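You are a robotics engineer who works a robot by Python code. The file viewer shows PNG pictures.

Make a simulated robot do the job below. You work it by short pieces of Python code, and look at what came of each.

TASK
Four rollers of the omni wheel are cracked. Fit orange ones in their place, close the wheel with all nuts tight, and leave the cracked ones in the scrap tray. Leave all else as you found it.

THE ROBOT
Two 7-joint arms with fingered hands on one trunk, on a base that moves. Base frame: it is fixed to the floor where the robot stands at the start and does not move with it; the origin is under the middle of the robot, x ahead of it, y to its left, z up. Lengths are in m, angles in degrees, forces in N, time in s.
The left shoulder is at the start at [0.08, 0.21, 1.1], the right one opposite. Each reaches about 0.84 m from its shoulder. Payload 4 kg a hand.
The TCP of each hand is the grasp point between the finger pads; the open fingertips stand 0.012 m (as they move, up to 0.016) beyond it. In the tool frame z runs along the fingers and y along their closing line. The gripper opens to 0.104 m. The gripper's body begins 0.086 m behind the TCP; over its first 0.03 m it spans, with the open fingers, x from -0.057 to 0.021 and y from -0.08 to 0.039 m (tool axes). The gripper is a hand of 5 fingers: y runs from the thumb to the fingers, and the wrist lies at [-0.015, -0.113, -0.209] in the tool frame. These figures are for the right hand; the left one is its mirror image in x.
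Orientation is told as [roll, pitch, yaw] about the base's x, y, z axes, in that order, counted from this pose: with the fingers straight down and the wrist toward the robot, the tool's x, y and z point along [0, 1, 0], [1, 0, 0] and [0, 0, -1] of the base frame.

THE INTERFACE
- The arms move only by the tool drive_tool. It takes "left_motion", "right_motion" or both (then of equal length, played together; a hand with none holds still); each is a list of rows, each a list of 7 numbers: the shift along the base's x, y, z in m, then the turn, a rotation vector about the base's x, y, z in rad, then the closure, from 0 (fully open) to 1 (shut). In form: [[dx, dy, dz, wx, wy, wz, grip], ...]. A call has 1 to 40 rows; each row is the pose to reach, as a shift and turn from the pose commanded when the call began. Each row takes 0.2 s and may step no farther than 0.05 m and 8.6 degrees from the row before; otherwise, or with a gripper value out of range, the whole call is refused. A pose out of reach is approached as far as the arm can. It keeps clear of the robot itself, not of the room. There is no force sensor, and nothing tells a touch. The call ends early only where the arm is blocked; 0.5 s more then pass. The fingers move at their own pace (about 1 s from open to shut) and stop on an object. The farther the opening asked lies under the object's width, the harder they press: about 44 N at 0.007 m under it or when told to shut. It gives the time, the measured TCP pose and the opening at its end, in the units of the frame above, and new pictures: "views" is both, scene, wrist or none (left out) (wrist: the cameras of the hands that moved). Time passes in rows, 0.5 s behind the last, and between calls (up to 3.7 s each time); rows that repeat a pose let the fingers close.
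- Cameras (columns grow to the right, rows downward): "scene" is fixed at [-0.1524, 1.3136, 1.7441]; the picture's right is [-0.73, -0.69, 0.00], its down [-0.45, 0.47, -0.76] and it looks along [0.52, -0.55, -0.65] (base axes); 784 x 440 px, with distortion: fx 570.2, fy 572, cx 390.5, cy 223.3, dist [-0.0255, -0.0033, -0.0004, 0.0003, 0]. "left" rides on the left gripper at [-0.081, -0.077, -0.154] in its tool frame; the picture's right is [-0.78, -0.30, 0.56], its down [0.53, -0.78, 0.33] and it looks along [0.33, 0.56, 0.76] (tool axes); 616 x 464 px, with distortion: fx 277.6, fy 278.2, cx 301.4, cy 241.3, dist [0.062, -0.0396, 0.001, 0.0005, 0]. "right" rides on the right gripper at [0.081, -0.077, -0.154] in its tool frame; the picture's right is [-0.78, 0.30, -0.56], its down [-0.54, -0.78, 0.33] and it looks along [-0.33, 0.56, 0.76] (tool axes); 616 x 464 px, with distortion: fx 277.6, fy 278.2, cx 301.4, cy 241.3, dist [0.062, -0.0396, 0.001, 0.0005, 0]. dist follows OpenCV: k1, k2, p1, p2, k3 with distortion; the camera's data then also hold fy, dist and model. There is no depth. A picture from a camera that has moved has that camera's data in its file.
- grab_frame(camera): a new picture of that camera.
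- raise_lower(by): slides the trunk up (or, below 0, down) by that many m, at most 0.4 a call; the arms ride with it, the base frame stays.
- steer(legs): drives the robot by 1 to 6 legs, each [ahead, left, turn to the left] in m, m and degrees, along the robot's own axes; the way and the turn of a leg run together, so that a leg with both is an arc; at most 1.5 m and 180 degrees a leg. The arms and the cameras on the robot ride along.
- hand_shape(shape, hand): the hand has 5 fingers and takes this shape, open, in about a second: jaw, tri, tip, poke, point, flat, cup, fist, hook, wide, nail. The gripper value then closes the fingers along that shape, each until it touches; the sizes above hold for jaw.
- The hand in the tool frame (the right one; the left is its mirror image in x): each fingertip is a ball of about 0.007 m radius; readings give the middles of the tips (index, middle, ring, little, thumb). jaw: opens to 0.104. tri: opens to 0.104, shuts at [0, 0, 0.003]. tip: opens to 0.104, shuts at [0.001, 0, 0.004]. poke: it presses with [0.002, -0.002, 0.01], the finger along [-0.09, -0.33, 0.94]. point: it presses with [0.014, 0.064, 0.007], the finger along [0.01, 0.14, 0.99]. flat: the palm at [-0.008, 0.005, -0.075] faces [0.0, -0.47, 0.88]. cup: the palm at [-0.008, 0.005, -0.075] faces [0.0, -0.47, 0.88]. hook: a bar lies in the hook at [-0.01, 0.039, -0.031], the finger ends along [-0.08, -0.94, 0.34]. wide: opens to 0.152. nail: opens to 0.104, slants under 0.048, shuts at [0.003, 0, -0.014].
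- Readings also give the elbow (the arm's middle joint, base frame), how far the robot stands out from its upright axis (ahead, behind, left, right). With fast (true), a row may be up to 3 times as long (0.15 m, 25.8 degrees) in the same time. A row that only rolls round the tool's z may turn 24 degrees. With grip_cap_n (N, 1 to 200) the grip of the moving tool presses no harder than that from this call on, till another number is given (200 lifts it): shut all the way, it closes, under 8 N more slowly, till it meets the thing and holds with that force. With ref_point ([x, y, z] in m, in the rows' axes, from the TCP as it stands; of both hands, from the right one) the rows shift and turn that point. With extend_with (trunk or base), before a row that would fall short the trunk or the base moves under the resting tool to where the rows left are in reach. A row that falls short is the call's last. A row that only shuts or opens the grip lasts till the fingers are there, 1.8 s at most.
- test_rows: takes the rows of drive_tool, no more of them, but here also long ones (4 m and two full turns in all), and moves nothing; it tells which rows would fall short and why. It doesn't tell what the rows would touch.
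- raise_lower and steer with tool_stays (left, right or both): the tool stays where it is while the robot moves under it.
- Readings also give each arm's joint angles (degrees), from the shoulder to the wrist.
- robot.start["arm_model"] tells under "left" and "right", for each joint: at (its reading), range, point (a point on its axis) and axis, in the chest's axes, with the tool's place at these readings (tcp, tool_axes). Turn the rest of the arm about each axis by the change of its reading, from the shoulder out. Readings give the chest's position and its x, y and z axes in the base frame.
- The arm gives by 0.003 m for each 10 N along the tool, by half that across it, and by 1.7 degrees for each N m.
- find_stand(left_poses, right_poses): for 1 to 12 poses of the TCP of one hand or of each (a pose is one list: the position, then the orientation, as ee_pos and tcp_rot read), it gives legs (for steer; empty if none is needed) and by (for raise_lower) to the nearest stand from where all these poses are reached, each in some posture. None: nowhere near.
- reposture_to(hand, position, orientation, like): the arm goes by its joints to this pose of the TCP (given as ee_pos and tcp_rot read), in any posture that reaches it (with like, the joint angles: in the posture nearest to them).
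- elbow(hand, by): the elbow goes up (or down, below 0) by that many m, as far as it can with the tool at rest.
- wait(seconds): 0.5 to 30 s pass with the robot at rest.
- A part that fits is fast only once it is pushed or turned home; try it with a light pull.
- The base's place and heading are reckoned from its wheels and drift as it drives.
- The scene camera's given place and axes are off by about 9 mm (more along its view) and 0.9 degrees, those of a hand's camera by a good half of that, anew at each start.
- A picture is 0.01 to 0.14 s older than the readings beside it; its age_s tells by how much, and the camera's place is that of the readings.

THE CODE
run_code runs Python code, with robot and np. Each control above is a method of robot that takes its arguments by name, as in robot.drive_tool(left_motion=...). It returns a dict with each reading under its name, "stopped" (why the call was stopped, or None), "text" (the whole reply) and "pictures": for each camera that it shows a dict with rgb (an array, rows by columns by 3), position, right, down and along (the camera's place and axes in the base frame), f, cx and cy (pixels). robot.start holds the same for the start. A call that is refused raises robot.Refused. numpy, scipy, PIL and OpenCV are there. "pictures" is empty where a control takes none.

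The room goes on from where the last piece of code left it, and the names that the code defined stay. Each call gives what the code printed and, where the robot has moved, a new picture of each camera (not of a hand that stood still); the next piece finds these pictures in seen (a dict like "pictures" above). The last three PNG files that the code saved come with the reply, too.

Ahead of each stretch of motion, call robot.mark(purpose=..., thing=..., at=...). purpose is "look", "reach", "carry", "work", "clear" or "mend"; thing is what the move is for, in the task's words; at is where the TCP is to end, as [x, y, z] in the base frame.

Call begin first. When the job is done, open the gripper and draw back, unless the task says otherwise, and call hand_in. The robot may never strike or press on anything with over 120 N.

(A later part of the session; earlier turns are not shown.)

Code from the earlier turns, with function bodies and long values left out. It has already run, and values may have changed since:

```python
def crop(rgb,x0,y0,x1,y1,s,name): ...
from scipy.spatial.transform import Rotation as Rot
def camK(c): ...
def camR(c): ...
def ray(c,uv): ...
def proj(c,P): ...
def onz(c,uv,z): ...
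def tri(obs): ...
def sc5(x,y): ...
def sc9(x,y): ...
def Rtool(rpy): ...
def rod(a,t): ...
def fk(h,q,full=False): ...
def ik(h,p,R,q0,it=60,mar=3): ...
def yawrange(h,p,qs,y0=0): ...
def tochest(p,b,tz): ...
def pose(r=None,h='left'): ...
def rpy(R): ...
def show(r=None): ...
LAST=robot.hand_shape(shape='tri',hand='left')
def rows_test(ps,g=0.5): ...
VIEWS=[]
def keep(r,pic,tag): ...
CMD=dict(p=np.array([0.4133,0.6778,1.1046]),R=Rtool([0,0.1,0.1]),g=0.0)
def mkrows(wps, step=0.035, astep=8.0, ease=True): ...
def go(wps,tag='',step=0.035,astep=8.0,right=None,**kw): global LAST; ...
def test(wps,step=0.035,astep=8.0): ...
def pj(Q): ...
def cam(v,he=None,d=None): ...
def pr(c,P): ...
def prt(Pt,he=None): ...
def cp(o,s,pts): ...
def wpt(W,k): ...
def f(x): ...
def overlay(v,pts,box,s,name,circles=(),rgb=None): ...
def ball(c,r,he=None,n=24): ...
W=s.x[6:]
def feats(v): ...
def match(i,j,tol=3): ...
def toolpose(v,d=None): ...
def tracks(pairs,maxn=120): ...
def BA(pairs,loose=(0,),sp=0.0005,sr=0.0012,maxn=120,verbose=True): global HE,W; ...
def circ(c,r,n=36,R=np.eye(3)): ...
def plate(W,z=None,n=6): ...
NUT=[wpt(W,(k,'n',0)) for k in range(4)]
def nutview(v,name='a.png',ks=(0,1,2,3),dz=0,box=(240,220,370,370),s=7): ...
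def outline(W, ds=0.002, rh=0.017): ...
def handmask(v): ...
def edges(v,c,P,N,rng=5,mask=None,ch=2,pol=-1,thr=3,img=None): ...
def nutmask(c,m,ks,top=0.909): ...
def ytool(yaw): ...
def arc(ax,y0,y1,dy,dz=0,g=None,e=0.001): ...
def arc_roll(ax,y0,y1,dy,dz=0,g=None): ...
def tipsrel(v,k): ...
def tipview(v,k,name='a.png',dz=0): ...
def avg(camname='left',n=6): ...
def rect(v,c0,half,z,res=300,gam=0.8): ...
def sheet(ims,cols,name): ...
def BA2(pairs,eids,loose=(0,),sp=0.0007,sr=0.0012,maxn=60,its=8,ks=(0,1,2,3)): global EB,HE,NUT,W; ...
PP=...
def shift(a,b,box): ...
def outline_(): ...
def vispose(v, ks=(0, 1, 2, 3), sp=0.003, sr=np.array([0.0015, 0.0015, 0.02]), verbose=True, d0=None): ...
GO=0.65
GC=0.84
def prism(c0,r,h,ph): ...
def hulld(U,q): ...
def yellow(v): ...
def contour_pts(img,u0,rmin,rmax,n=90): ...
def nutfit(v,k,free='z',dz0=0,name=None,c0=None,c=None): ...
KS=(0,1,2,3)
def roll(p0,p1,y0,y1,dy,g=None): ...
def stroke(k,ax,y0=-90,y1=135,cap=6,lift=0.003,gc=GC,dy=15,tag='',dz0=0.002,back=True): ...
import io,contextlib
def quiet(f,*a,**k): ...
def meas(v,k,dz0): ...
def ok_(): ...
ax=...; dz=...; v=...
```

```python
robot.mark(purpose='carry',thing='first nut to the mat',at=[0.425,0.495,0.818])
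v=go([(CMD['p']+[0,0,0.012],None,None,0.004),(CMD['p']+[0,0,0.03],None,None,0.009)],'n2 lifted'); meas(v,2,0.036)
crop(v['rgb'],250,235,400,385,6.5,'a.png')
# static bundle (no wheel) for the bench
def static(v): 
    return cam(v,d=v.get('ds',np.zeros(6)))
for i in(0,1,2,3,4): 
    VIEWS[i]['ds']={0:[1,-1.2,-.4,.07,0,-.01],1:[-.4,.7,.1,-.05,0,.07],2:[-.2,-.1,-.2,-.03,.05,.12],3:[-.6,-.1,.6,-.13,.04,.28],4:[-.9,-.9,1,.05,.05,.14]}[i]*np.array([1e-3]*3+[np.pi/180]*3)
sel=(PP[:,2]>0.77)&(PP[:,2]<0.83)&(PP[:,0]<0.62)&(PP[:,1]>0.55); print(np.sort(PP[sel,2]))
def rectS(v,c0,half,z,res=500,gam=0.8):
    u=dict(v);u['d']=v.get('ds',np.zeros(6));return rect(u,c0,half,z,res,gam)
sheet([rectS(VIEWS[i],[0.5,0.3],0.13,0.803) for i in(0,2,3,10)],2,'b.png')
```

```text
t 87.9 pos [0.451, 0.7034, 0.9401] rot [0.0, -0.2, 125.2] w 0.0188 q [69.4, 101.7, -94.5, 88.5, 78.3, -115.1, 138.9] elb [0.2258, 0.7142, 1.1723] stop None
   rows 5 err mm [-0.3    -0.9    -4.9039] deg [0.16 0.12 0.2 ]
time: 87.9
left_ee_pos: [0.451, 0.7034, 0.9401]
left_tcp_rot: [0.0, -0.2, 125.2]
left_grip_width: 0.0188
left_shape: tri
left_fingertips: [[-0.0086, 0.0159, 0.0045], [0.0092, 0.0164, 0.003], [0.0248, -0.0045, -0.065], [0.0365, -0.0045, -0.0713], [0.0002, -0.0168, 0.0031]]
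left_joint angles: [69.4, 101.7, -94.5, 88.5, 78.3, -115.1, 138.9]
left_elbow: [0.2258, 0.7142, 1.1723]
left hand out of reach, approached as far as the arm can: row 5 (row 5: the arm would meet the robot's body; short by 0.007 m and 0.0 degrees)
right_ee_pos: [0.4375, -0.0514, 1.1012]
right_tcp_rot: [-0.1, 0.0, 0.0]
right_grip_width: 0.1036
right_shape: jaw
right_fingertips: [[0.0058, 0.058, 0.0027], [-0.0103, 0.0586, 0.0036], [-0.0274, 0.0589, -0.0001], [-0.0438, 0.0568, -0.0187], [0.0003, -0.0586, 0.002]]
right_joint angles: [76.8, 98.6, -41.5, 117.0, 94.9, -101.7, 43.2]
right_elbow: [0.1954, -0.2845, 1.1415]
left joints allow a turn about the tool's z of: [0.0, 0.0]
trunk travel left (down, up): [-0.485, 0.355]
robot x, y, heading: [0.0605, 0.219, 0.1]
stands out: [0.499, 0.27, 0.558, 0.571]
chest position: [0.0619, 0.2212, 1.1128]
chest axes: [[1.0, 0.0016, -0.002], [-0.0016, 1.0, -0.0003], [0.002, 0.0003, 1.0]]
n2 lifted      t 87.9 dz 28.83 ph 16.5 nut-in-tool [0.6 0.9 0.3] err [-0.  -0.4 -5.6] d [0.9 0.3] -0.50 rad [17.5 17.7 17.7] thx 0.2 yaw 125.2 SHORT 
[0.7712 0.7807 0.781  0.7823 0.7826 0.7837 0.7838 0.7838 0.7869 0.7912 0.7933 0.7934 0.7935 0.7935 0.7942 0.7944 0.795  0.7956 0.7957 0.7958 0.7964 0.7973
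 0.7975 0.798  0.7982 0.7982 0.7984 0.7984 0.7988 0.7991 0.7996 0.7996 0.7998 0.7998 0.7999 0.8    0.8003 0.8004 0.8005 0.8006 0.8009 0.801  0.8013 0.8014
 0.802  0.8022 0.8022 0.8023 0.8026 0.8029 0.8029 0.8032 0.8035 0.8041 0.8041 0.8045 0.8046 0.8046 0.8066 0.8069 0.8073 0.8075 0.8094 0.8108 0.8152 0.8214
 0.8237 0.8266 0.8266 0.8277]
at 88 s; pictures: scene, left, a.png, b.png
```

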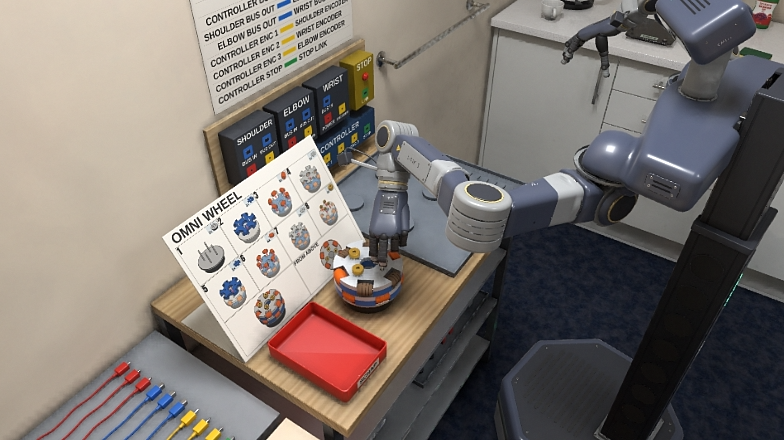

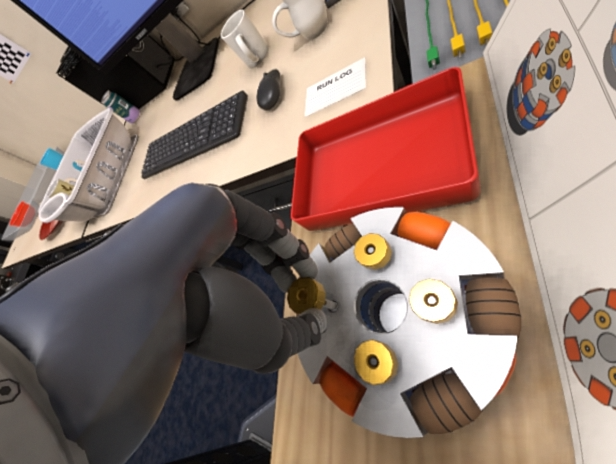

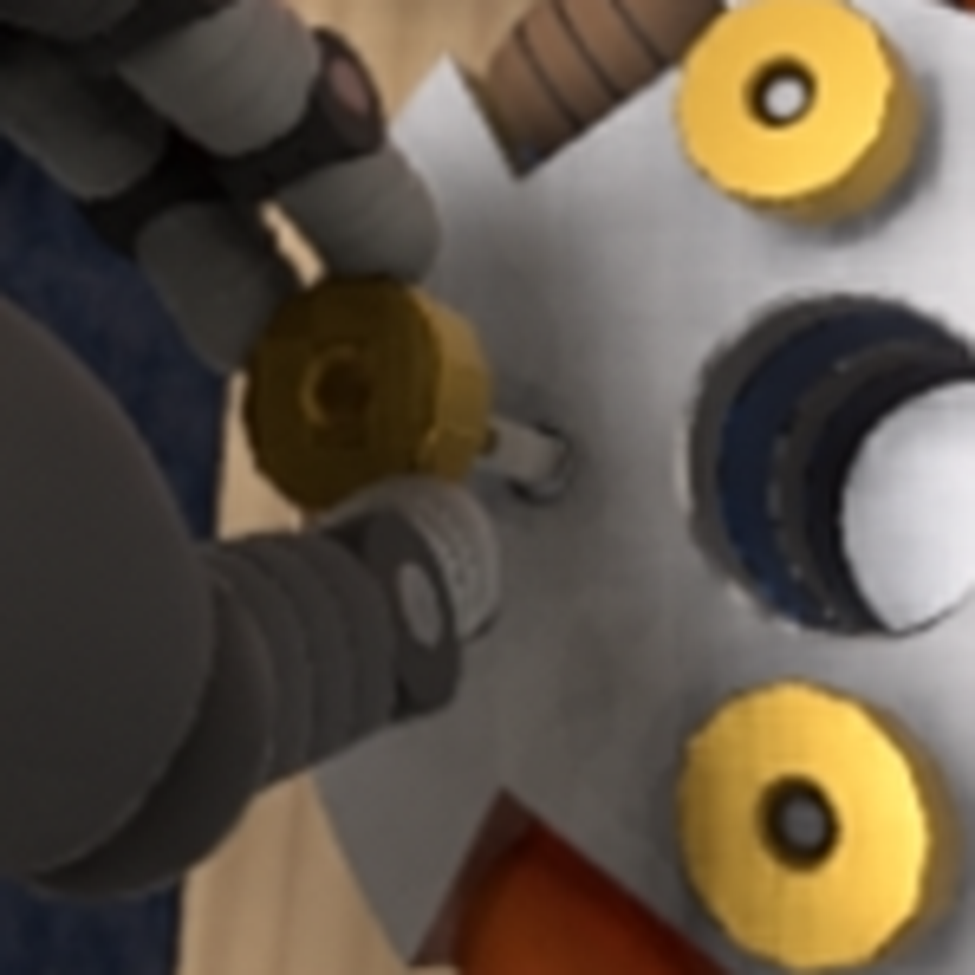

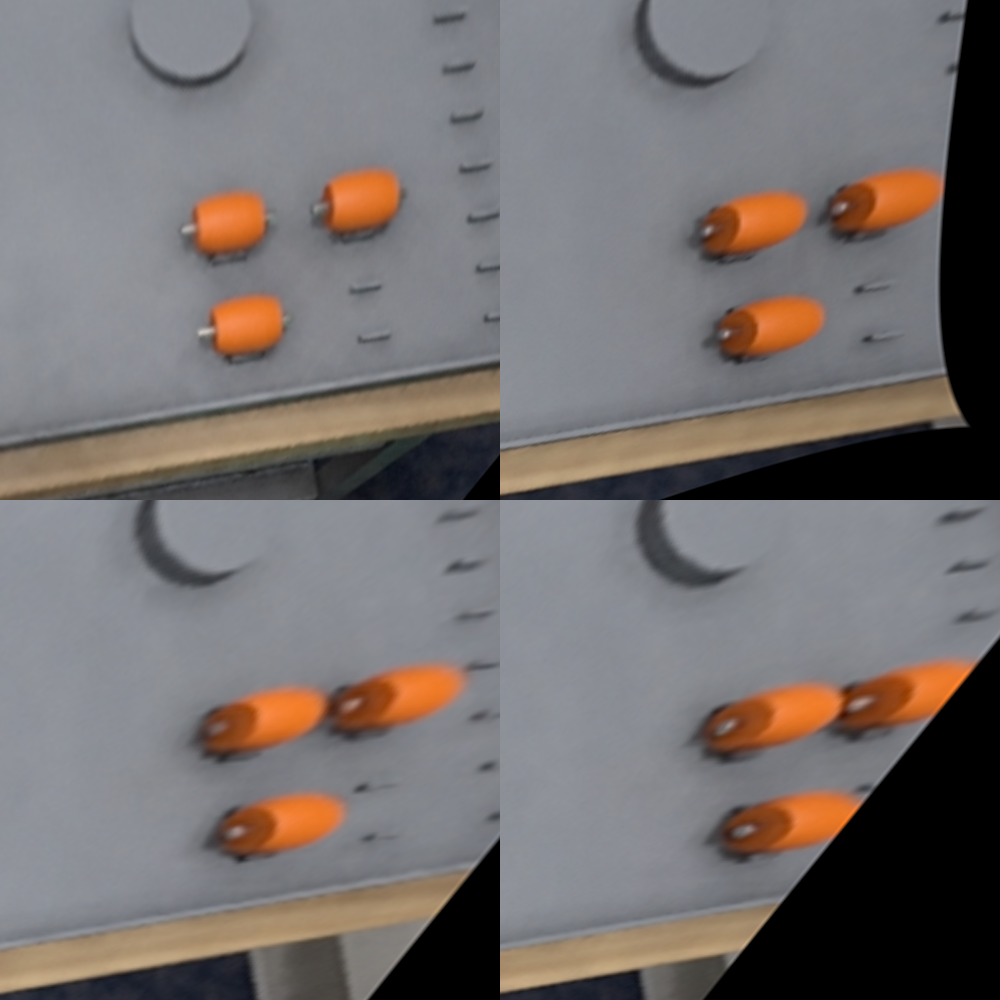

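```python
from scipy.interpolate import PchipInterpolator
CMD['p']=np.array([0.4513,0.7043,0.9378])
TA=np.radians(10.0); UU=np.array([np.cos(TA),np.sin(TA),0]); VV=np.array([-np.sin(TA),np.cos(TA),0])
def uv(u,v,z): return u*UU+v*VV+[0,0,z]
def flow(pts,e1=None,g=None,vmax=0.04,amax=8.3,ra=(0,1),ga=(0,1),p0=None,e0=None,g0=None,nmin=2,ease=0.6):
    # smooth path through pts; rpy blended over the share ra of the rows, grip over ga
    p0=CMD['p'] if p0 is None else np.array(p0); e0=rpy(CMD['R']) if e0 is None else np.array(e0,float); g0=CMD['g'] if g0 is None else g0
    e1=e0 if e1 is None else np.array(e1,float); g=g0 if g is None else g
    P=np.vstack([p0]+[np.array(p,float) for p in pts]); s=np.r_[0,np.cumsum(np.maximum(np.linalg.norm(np.diff(P,axis=0),axis=1),1e-5)**0.8)]; f=PchipInterpolator(s/s[-1],P)
    for n in range(nmin,80):
        t=np.arange(n+1)/n; te=(1-ease)*t+ease*(3*t*t-2*t**3); Q=f(te)
        a=np.clip((t-ra[0])/(ra[1]-ra[0]),0,1); E=e0+(e1-e0)*a[:,None]; Rs=[Rtool(e) for e in E]
        if np.linalg.norm(np.diff(Q,axis=0),axis=1).max()<=vmax and max(np.degrees(Rot.from_matrix(b@c.T).magnitude()) for c,b in zip(Rs,Rs[1:]))<=amax: break
    G=g0+(g-g0)*np.clip((t-ga[0])/(ga[1]-ga[0]),0,1)
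    return [(Q[i],Rs[i],float(G[i]),0.2,30) for i in range(1,n+1)]
def test(wps,say=True):
    rows,_=mkrows(wps); prev=np.zeros(3)
    for r in rows:
        w=np.array(r[3:6]);a=np.linalg.norm(w)
        if a>1e-6:
            c=[w*(a+2*np.pi*k)/a for k in(-1,0,1)];w=min(c,key=lambda x:np.linalg.norm(x-prev))
        r[3:6]=[float(x) for x in w];prev=w
    t=robot.test_rows(left_motion=rows)['text']; good='every row is in reach' in t
    if say or not good: print(len(rows),'rows:',t.split('\n')[0])
    return good
OFF=np.array([-0.0008,0.0003,0.002])
ZM=0.8025
SP={2:uv(0.52,0.43,ZM+0.0144),3:uv(0.52,0.385,ZM+0.0144),1:uv(0.52,0.34,ZM+0.0144),0:uv(0.52,0.295,ZM+0.0144)}
print(SP)
q=SP[2]-OFF
wps=flow([[0.445,0.61,0.935],q+[0,0.012,0.06],q+[0,0,0.008]],[0,0,10])
if test(wps):
    v=go(wps,'n2 over mat'); crop(v['rgb'],250,235,400,385,6.5,'a.png')
```

```text
{2: array([0.4374, 0.5138, 0.8169]), 3: array([0.4452, 0.4694, 0.8169]), 1: array([0.4531, 0.4251, 0.8169]), 0: array([0.4609, 0.3808, 0.8169])}
14 rows: every row is in reach
t 91.1 pos [0.4359, 0.5125, 0.8247] rot [-0.5, 0.2, 10.0] w 0.0198 q [84.7, 95.2, -115.6, 131.2, 37.0, -52.7, 78.6] elb [0.1487, 0.7288, 1.1437] stop None
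   rows 14 err mm [-2.3313 -0.9644  1.8   ] deg [-0.53  0.11  0.  ]
at 91 s; pictures: scene, left, a.png
```

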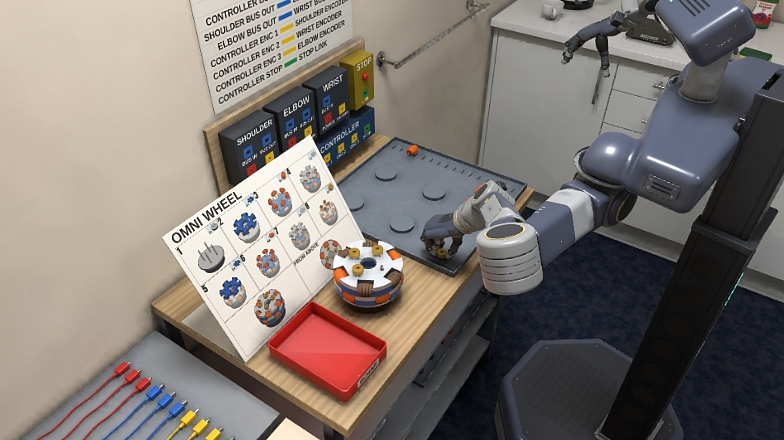

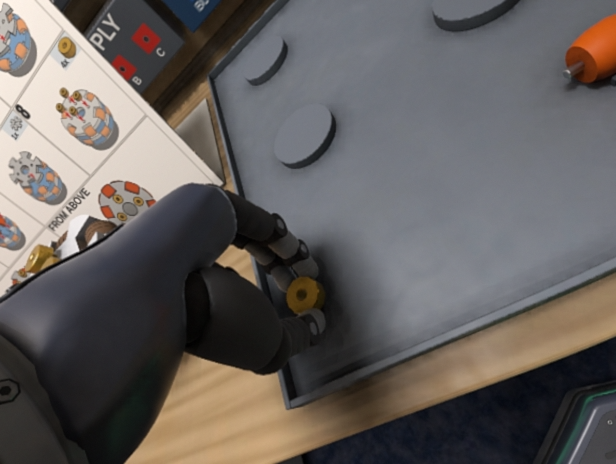

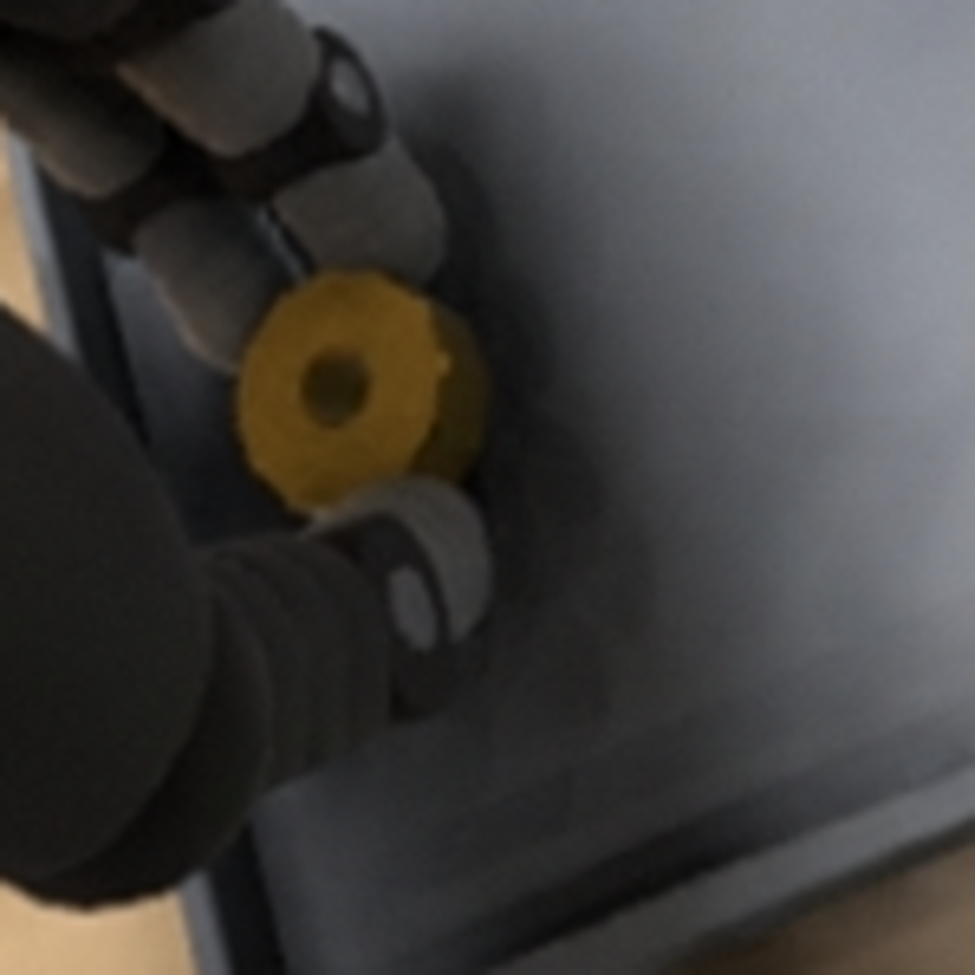

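```python
v=go([(q+[0,0,-0.0005],None,None,0.0045)],'n2 down')
crop(v['rgb'],250,235,400,385,5,'a.png')
u=VIEWS[-2]
print(shift(u['rgb'],v['rgb'],(285,275,328,312)), v['position']-u['position'])
print(tri([(static(u),(289,408)),(static(VIEWS[1]),(537,313)),(static(VIEWS[2]),(519,238)),(static(VIEWS[4]),(359,165))]))
```

```text
t 92.3 pos [0.4364, 0.5123, 0.8188] rot [-0.3, 0.0, 10.1] w 0.0203 q [83.9, 93.4, -118.0, 130.4, 33.3, -52.9, 80.3] elb [0.1549, 0.7293, 1.1415] stop None
   rows 2 err mm [-1.8313 -1.1644  4.4   ] deg [-0.3  -0.05  0.1 ]
(array([-1.25, -0.17]), 0.978) [-0.001  -0.001  -0.0075]
(array([0.3778, 0.5401, 0.8131]), [0.0019, 0.0021, 0.0016, 0.0028])
at 92 s; pictures: scene, left, a.png
```

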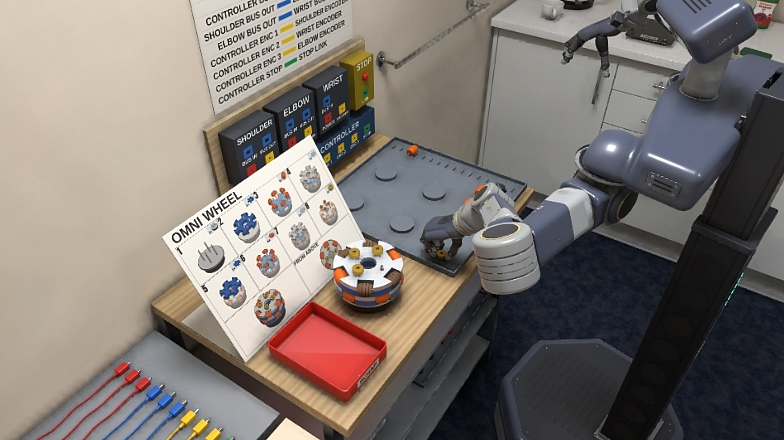

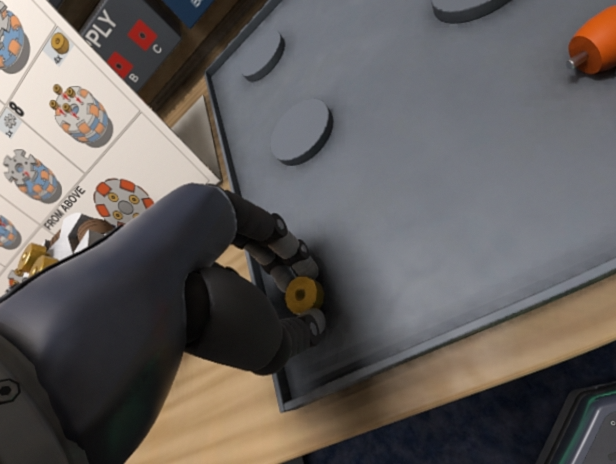

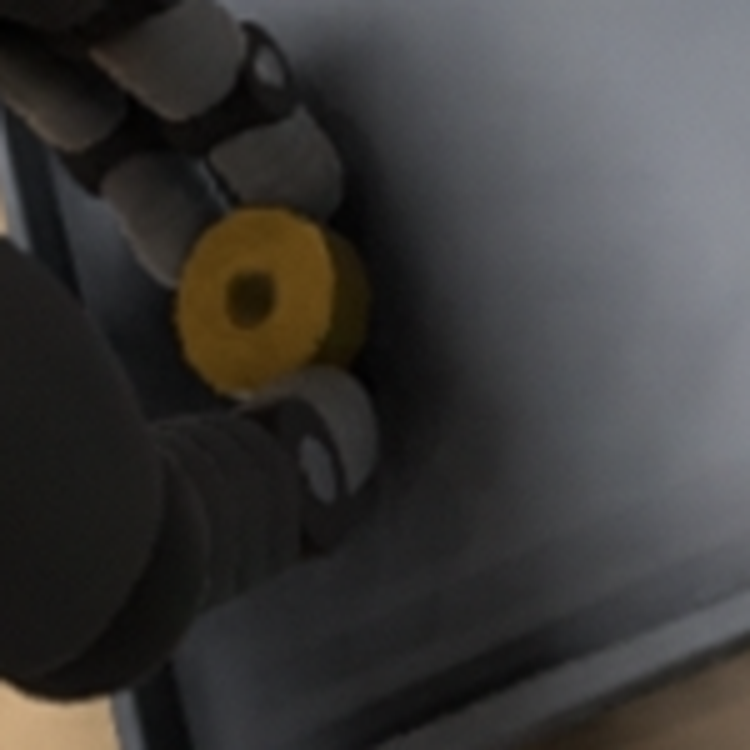

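```python
def rebase(views):
    # move the wheel model to where the wheel now stands
    global W,NUT
    Cs=[];As=[]
    for u in views:
        p0_,_=toolpose(u,np.zeros(6));a=-u['d'][5];Rz=Rot.from_rotvec([0,0,a]).as_matrix()
        Cs.append(p0_+Rz@(W[:3]-p0_-u['d'][:3]));As.append(a)
    C=np.mean(Cs,0);a=np.mean(As);print('wheel moves',((C-W[:3])*1000).round(1),np.degrees(a).round(2))
    W=W.copy();W[:2]=C[:2];W[3]+=a;W[8]+=a;NUT=[wpt(W,(k,'n',0)) for k in range(4)]
rebase([u for u in VIEWS if u['tag'].startswith('n2 s')])
print(NUT)
ZM=0.805
for k in SP: SP[k][2]=ZM+0.0144
OFF=np.array([-0.0013,-0.0002,0.002])
robot.mark(purpose='clear',thing='first nut',at=[float(x) for x in SP[2]+[0,0,0.03]])
v=go([(None,None,GO),(CMD['p']+[0,0,0.012],None,None),(CMD['p']+[0,0,0.03],None,None)],'n2 left')
crop(v['rgb'],250,235,400,385,5,'a.png'); VN={2:v}
KS=(0,1,3)
robot.mark(purpose='reach',thing='second nut',at=[float(x) for x in NUT[3]])
ax=NUT[3]-OFF+[0,0,-0.0005]
wps=flow([[0.445,0.54,0.92],[0.48,0.64,0.945],ax+[0,0,0.012]],[0,0,-100])
if test(wps):
    v=go(wps,'n3 over'); meas(v,3,0); tipview(v,3,'b.png')
```

```text
wheel moves [-1.  -0.3  0.1] 0.6
[array([0.5209, 0.7159, 0.9103]), array([0.4789, 0.7456, 0.9103]), array([0.4493, 0.7036, 0.9103]), array([0.4913, 0.674 , 0.9103])]
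t 94.3 pos [0.4375, 0.5126, 0.8466] rot [-0.3, 0.1, 10.2] w 0.0387 q [84.5, 98.9, -112.3, 132.3, 42.0, -52.9, 78.3] elb [0.1501, 0.7269, 1.1674] stop None
   rows 3 err mm [-0.7313 -0.8644  2.2   ] deg [-0.31  0.05  0.2 ]
14 rows: every row is in reach
t 98.1 pos [0.4918, 0.6732, 0.9215] rot [0.0, -0.3, -100.0] w 0.0387 q [68.1, 87.7, -82.6, 52.0, 118.7, -109.4, -109.2] elb [0.232, 0.7156, 1.1077] stop None
   rows 14 err mm [-0.792  -0.9827  1.6809] deg [-0.3   0.05 -0.  ]
n3 over        t 98.1 dz -0.58 ph  8.1 nut-in-tool [-0.8  0.2 12. ] err [-0.5 -0.1  1.9] d [0.1 0.9] 0.08 rad [25.2 26.7 27.4] thx 0.8 yaw -100.0
at 98 s; pictures: scene, left, a.png, b.png
```

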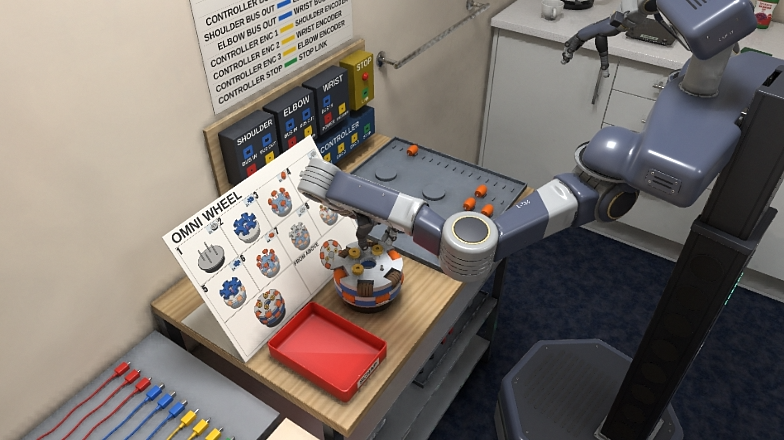

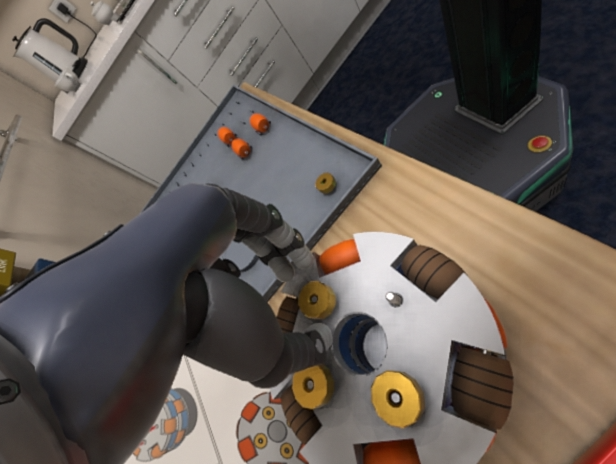

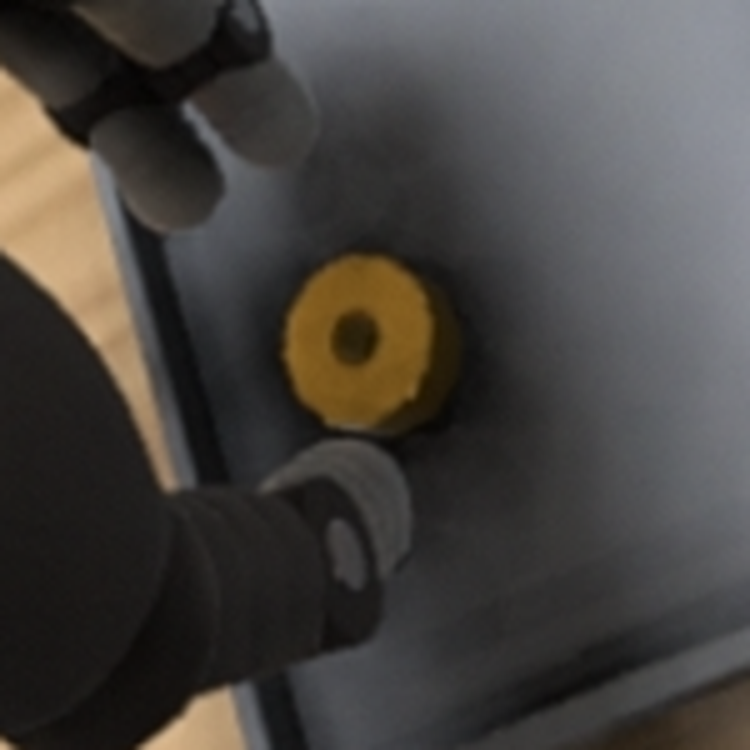

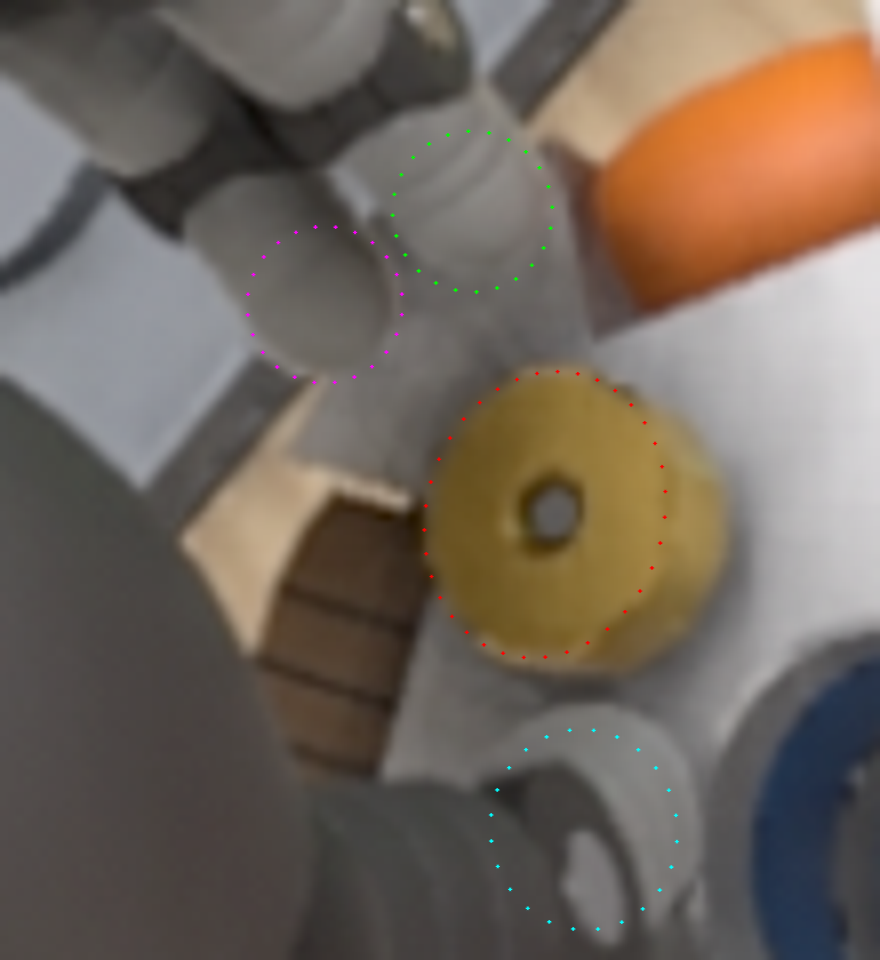

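```python
OFF=np.array([-0.0007,0.0,0.0019])
ax=NUT[3]-OFF+[0,0,-0.0008]
robot.mark(purpose='work',thing='unscrew second nut',at=[float(x) for x in NUT[3]])
v=go([(ax,None,None,0.007),(None,None,None),(None,None,GC)]+roll(ax,ax,-100,-55,9),'n3 45',grip_cap_n=10); meas(v,3,0); tipview(v,3,'a.png')
sheet([rect(u,NUT[3],0.02,NUT[2][2],500,0.6) for u in VIEWS[-2:]],2,'c.png')
```

```text
t 101.2 pos [0.4921, 0.6742, 0.9092] rot [-0.4, 0.0, -54.6] w 0.0184 q [85.5, 84.5, -81.9, 73.9, 116.7, -81.8, -67.7] elb [0.1433, 0.7274, 1.0856] stop None
   rows 9 err mm [0.108  0.2173 1.5809] deg [-0.23  0.33  0.4 ]
n3 45          t 101.2 dz -0.39 ph  0.2 nut-in-tool [ 0.2  0.5 -0.1] err [-1.1  0.3  2.2] d [-1.3  0.2] -0.21 rad [16.1 16.1 18.6] thx 0.9 yaw -54.6
at 101 s; pictures: scene, left, a.png, c.png
```

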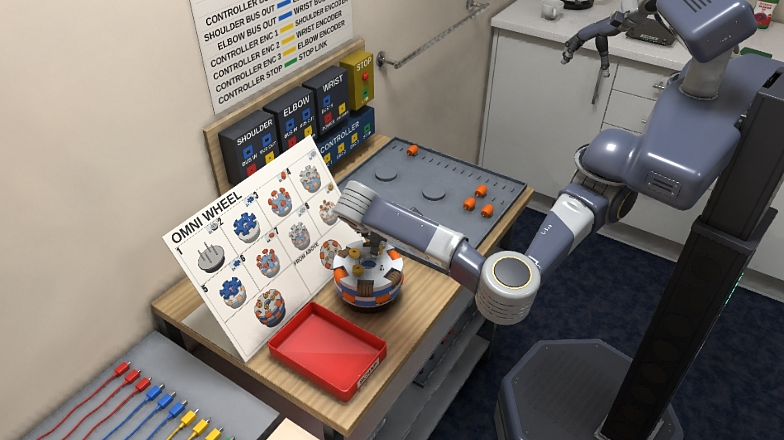

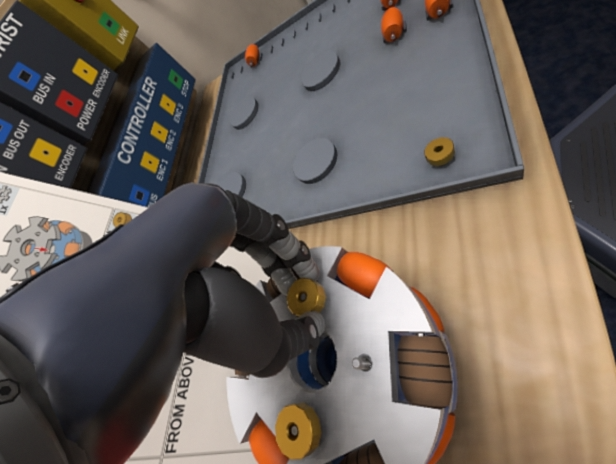

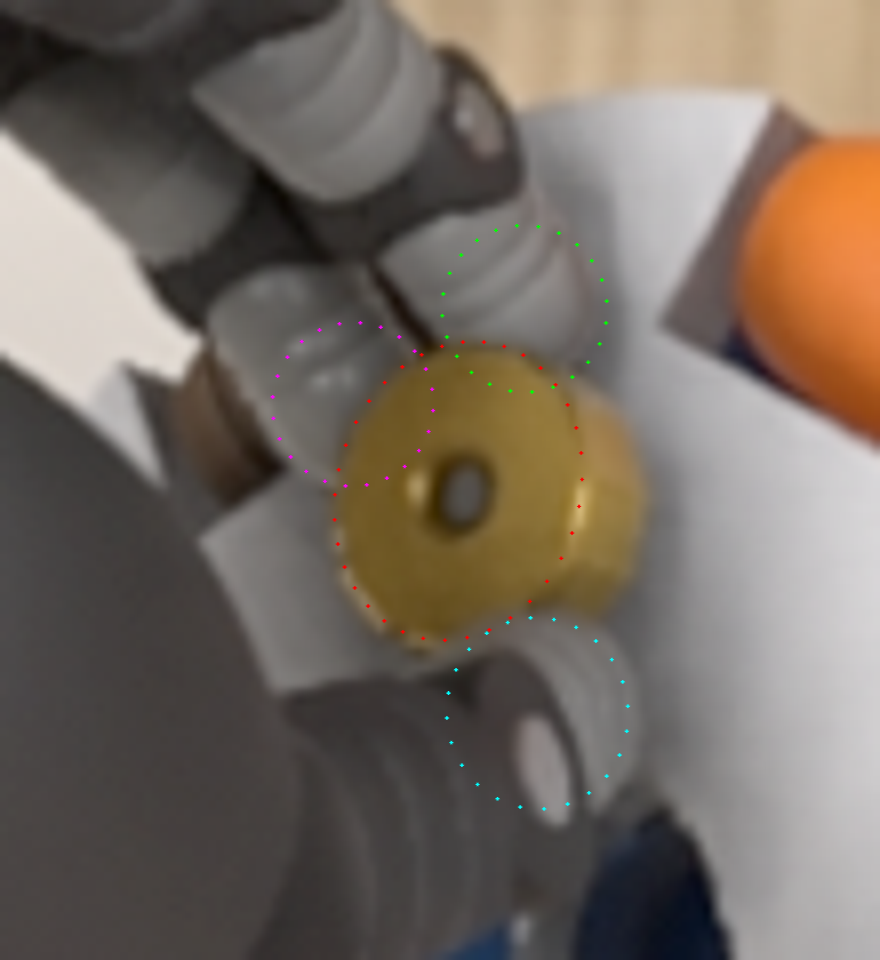

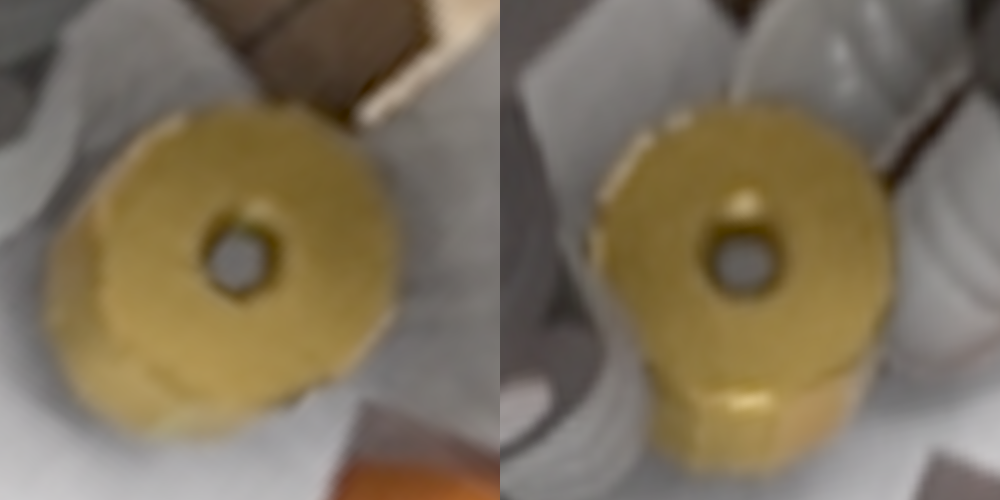

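```python
Y0,Y1=-100,120
wps=roll(ax,ax+[0,0,0.0005],-55,Y1,17.5)
if test(wps):
    v=quiet(go,wps,'n3 s1'); meas(v,3,0.0005)
    ax=ax+[0,0,0.0006]
    v=quiet(go,[(None,None,GO)]+roll(CMD['p'],ax,Y1,Y0,22),'n3 s2 back'); meas(v,3,0.0005); tipview(v,3,'a.png')
    v=quiet(go,[(None,None,GC)]+roll(ax,ax+[0,0,0.0006],Y0,Y1,20),'n3 s2',grip_cap_n=6); meas(v,3,0.001); tipview(v,3,'b.png')
```

```text
10 rows: every row is in reach
n3 s1          t 103.7 dz 1.43 ph 18.5 nut-in-tool [-0.9  0.4 -1.7] err [-1.2 -0.8  1.9] d [ 0.6 -0.9] -0.16 rad [17.2 16.7 18.4] thx -0.3 yaw 120.4  
n3 s2 back     t 107.4 dz -0.24 ph 10.8 nut-in-tool [ 0.  -1.1 -0.2] err [-0.9 -1.1  1.6] d [ 0.  -0.2] 0.39 rad [27.2 27.6 25.3] thx 0.3 yaw -100.1  
n3 s2          t 111.1 dz 1.89 ph 21.3 nut-in-tool [-0.1  0.7 -0.9] err [-0.4 -0.6  2.5] d [ 0.3 -0.2] -0.29 rad [17.8 17.5 17.8] thx -1.1 yaw 120.2
at 111 s; pictures: scene, left, a.png, b.png
```

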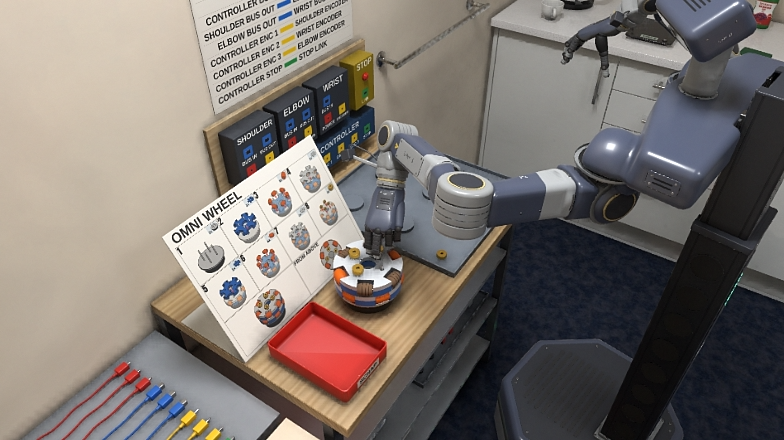

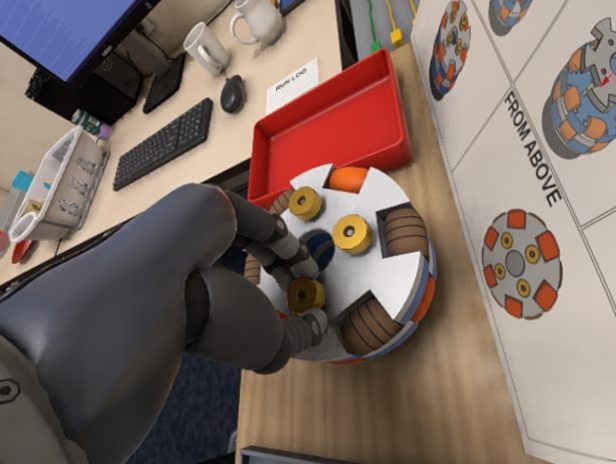

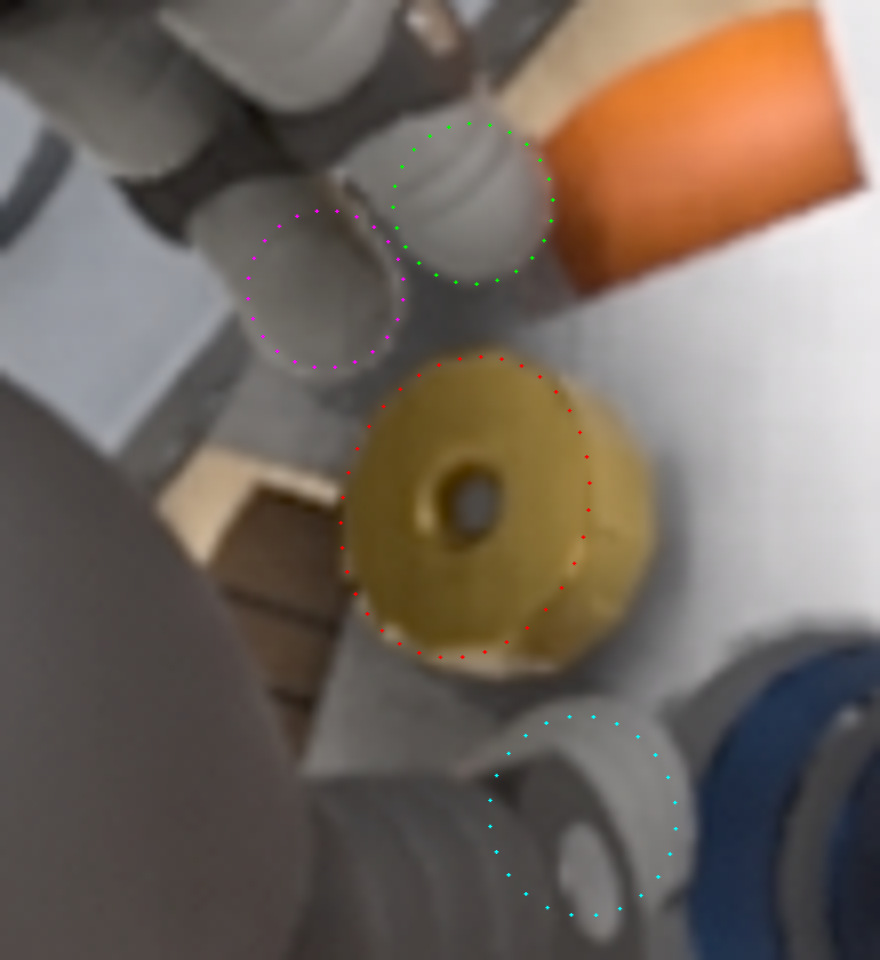

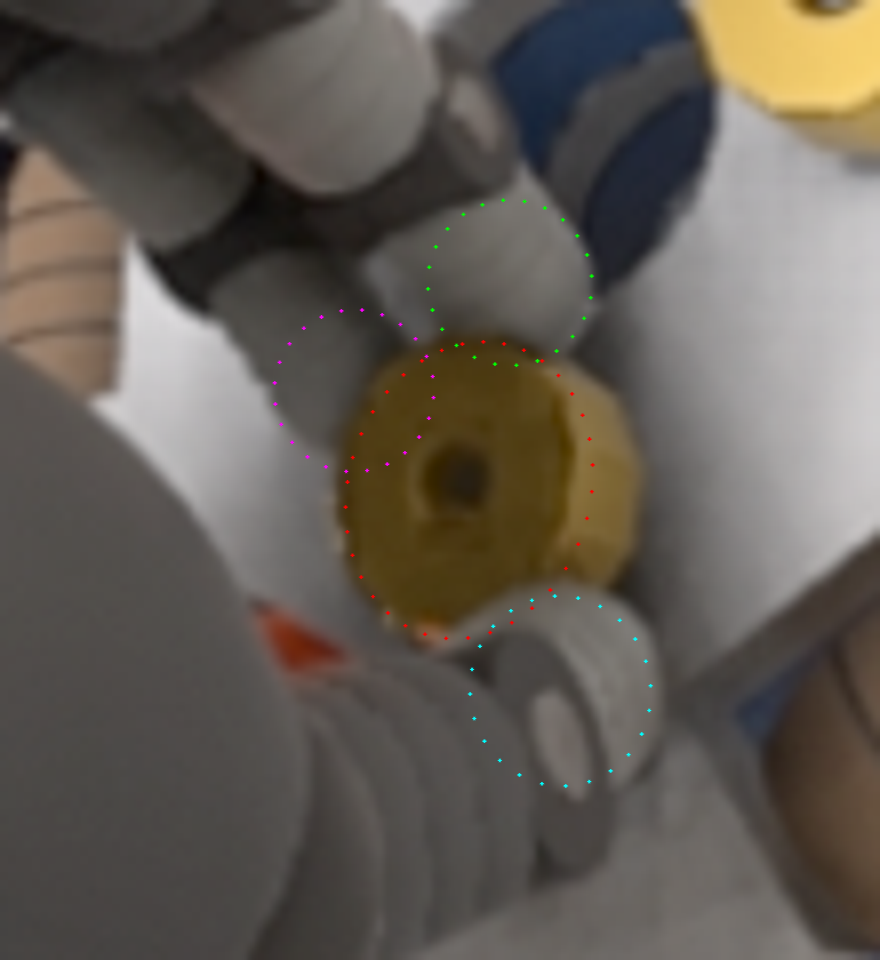

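```python
def unscrew(k,s0,dz,y0=-100,y1=120,smax=10,pull_from=7):
    ax0=NUT[k]-OFF+[0,0,-0.0008]
    for s in range(s0,smax):
        ax=ax0+[0,0,0.00058*(s-1)*(y1-y0)/220]
        v=quiet(go,[(None,None,GO)]+roll(CMD['p'],ax,rpy(CMD['R'])[2],y0,22),'n%d s%d back'%(k,s)); meas(v,k,dz)
        if not ok_(): return v,None
        lift=0.004 if s>=pull_from else 0.0006
        v=quiet(go,[(None,None,GC)]+roll(ax,ax+[0,0,lift],y0,y1,20),'n%d s%d'%(k,s),grip_cap_n=6); d2=meas(v,k,dz+0.001)
        jump=d2-dz; dz=d2
        if not ok_(): return v,None
        if s>=pull_from and jump>0.0014: return v,dz
    return v,None
v,dz=unscrew(3,3,0.0019,smax=9); tipview(v,3,'a.png',dz or 0)
```

```text
n3 s3 back     t 114.8 dz 0.30 ph 11.0 nut-in-tool [-1.1 -1.4  1.9] err [ 0.2 -1.6  3.7] d [ 1.1 -0.4] 0.56 rad [27.4 29.5 25. ] thx -1.5 yaw -100.0  
n3 s3          t 118.4 dz 2.59 ph 13.9 nut-in-tool [-0.2  1.  -1.1] err [-0.4 -1.   2.4] d [ 0.3 -0.7] 0.04 rad [16.7 17.8 17.7] thx -2.0 yaw 120.4  
n3 s4 back     t 122.2 dz 0.83 ph 11.1 nut-in-tool [-0.9 -1.1 -0.3] err [-0.  -1.2  1.5] d [ 0.4 -0.9] 0.23 rad [26.9 27.6 24.8] thx -0.2 yaw -99.7  
n3 s4          t 125.8 dz 3.33 ph 12.0 nut-in-tool [-0.3  1.2 -1.2] err [-0.4 -1.2  2.5] d [ 0.1 -0.8] -0.37 rad [17.5 18.1 18.1] thx 0.1 yaw 120.4  
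n3 s5 back     t 129.5 dz 1.42 ph  5.2 nut-in-tool [-0.1 -1.4  0.3] err [-0.9 -1.4  2.1] d [ 0.3 -0.1] 0.16 rad [28.7 28.7 24.2] thx 0.8 yaw -99.7  
n3 s5          t 133.3 dz 3.65 ph  9.8 nut-in-tool [-0.1  0.9 -1.2] err [-0.3 -0.8  2.2] d [-0.4 -0.3] -0.09 rad [17.2 17.5 16.7] thx -1.0 yaw 120.3  
n3 s6 back     t 137.2 dz 2.04 ph 10.8 nut-in-tool [ 1.1 -0.5  0.4] err [-1.9 -0.3  2.3] d [-0.2 -0.8] -0.02 rad [28.1 26.5 25.2] thx -0.6 yaw -99.7  
n3 s6          t 141.0 dz 4.31 ph 17.9 nut-in-tool [-0.5  1.4 -0.8] err [-0.4 -1.5  2.7] d [-0.3 -0.6] -0.15 rad [17.7 17.  18.5] thx -0.7 yaw 120.3  
n3 s7 back     t 144.7 dz 2.62 ph 13.0 nut-in-tool [ 0.4 -1.4 -0.5] err [-1.4 -1.3  1.3] d [-1.2  0.2] 0.21 rad [28.3 27.3 24.5] thx 0.5 yaw -99.9  
n3 s7          t 148.8 dz 6.59 ph 16.5 nut-in-tool [-0.6  0.7  0.6] err [-0.8 -0.9  2.5] d [ 0.6 -0.7] 0.14 rad [16.8 16.2 18.1] thx -2.1 yaw 120.3
at 149 s; pictures: scene, left, a.png
```

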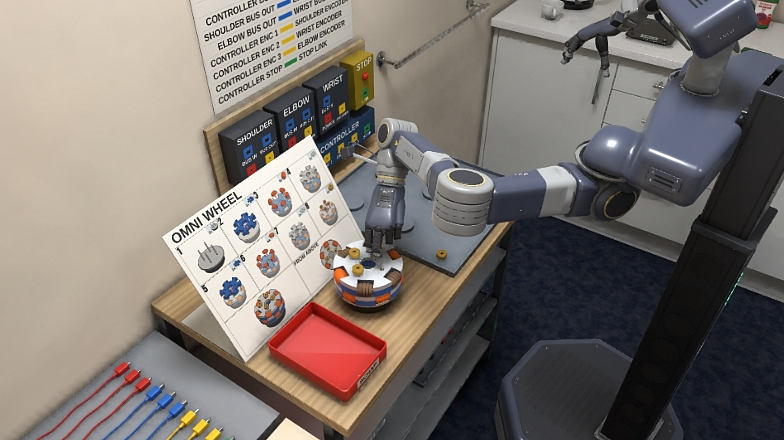

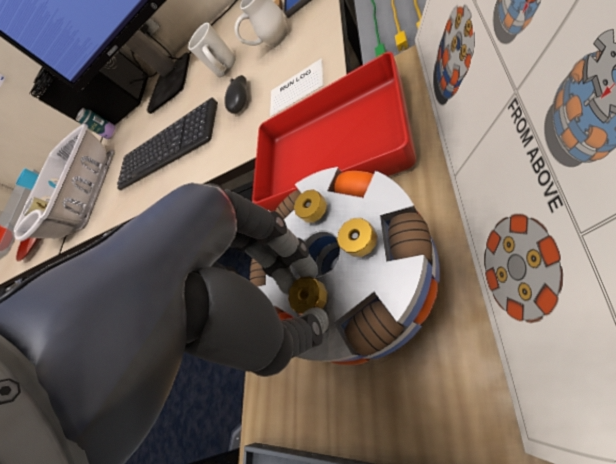

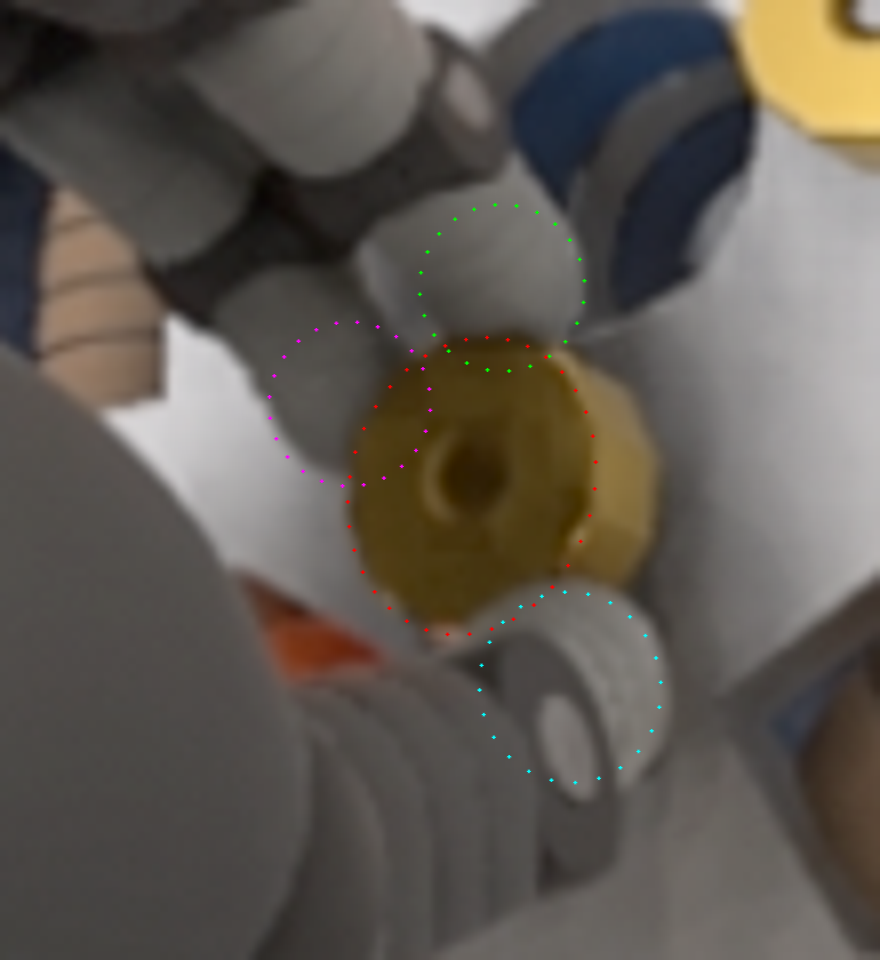

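```python
def to_mat(k,name):
    robot.mark(purpose='carry',thing=name+' to the mat',at=[float(x) for x in SP[k]])
    p=CMD['p'].copy(); e=rpy(CMD['R']); q=SP[k]-np.array([-0.0015,-0.001,0.002])
    wps=[(p+[0,0,0.005],None,None),(p+[0,0,0.011],e-[0,0,3],None),(p+[0,0,0.018],e-[0,0,9],None)]
    wps+=flow([p*0.7+q*0.3+[0,0,0.055],q+[0,0.014,0.065],q+[0,0,0.008]],[0,0,10],p0=p+[0,0,0.018],e0=e-[0,0,9],ease=0.4)+[(q+[0,0,0.003],None,None),(q,None,None)]
    if test(wps):
        v=go(wps,'n%d down'%k); crop(v['rgb'],250,235,400,385,5,'a.png'); return True
def leave(k,name):
    robot.mark(purpose='clear',thing=name,at=[float(x) for x in SP[k]+[0,0,0.025]])
    v=go([(None,None,GO),(CMD['p']+[0,0,0.01],None,None),(CMD['p']+[0,0,0.025],None,None)],'n%d left'%k); VN[k]=v; crop(v['rgb'],200,200,400,400,4,'b.png')
to_mat(3,'second nut')
```

```text
18 rows: every row is in reach
t 153.2 pos [0.4466, 0.4697, 0.8198] rot [-0.2, 0.0, 10.2] w 0.0211 q [72.1, 89.4, -119.5, 130.1, 29.1, -62.2, 90.0] elb [0.2144, 0.7196, 1.133] stop None
   rows 18 err mm [-0.1455 -0.748   2.4   ] deg [-0.2  -0.04  0.2 ]
at 153 s; pictures: scene, left, a.png
```

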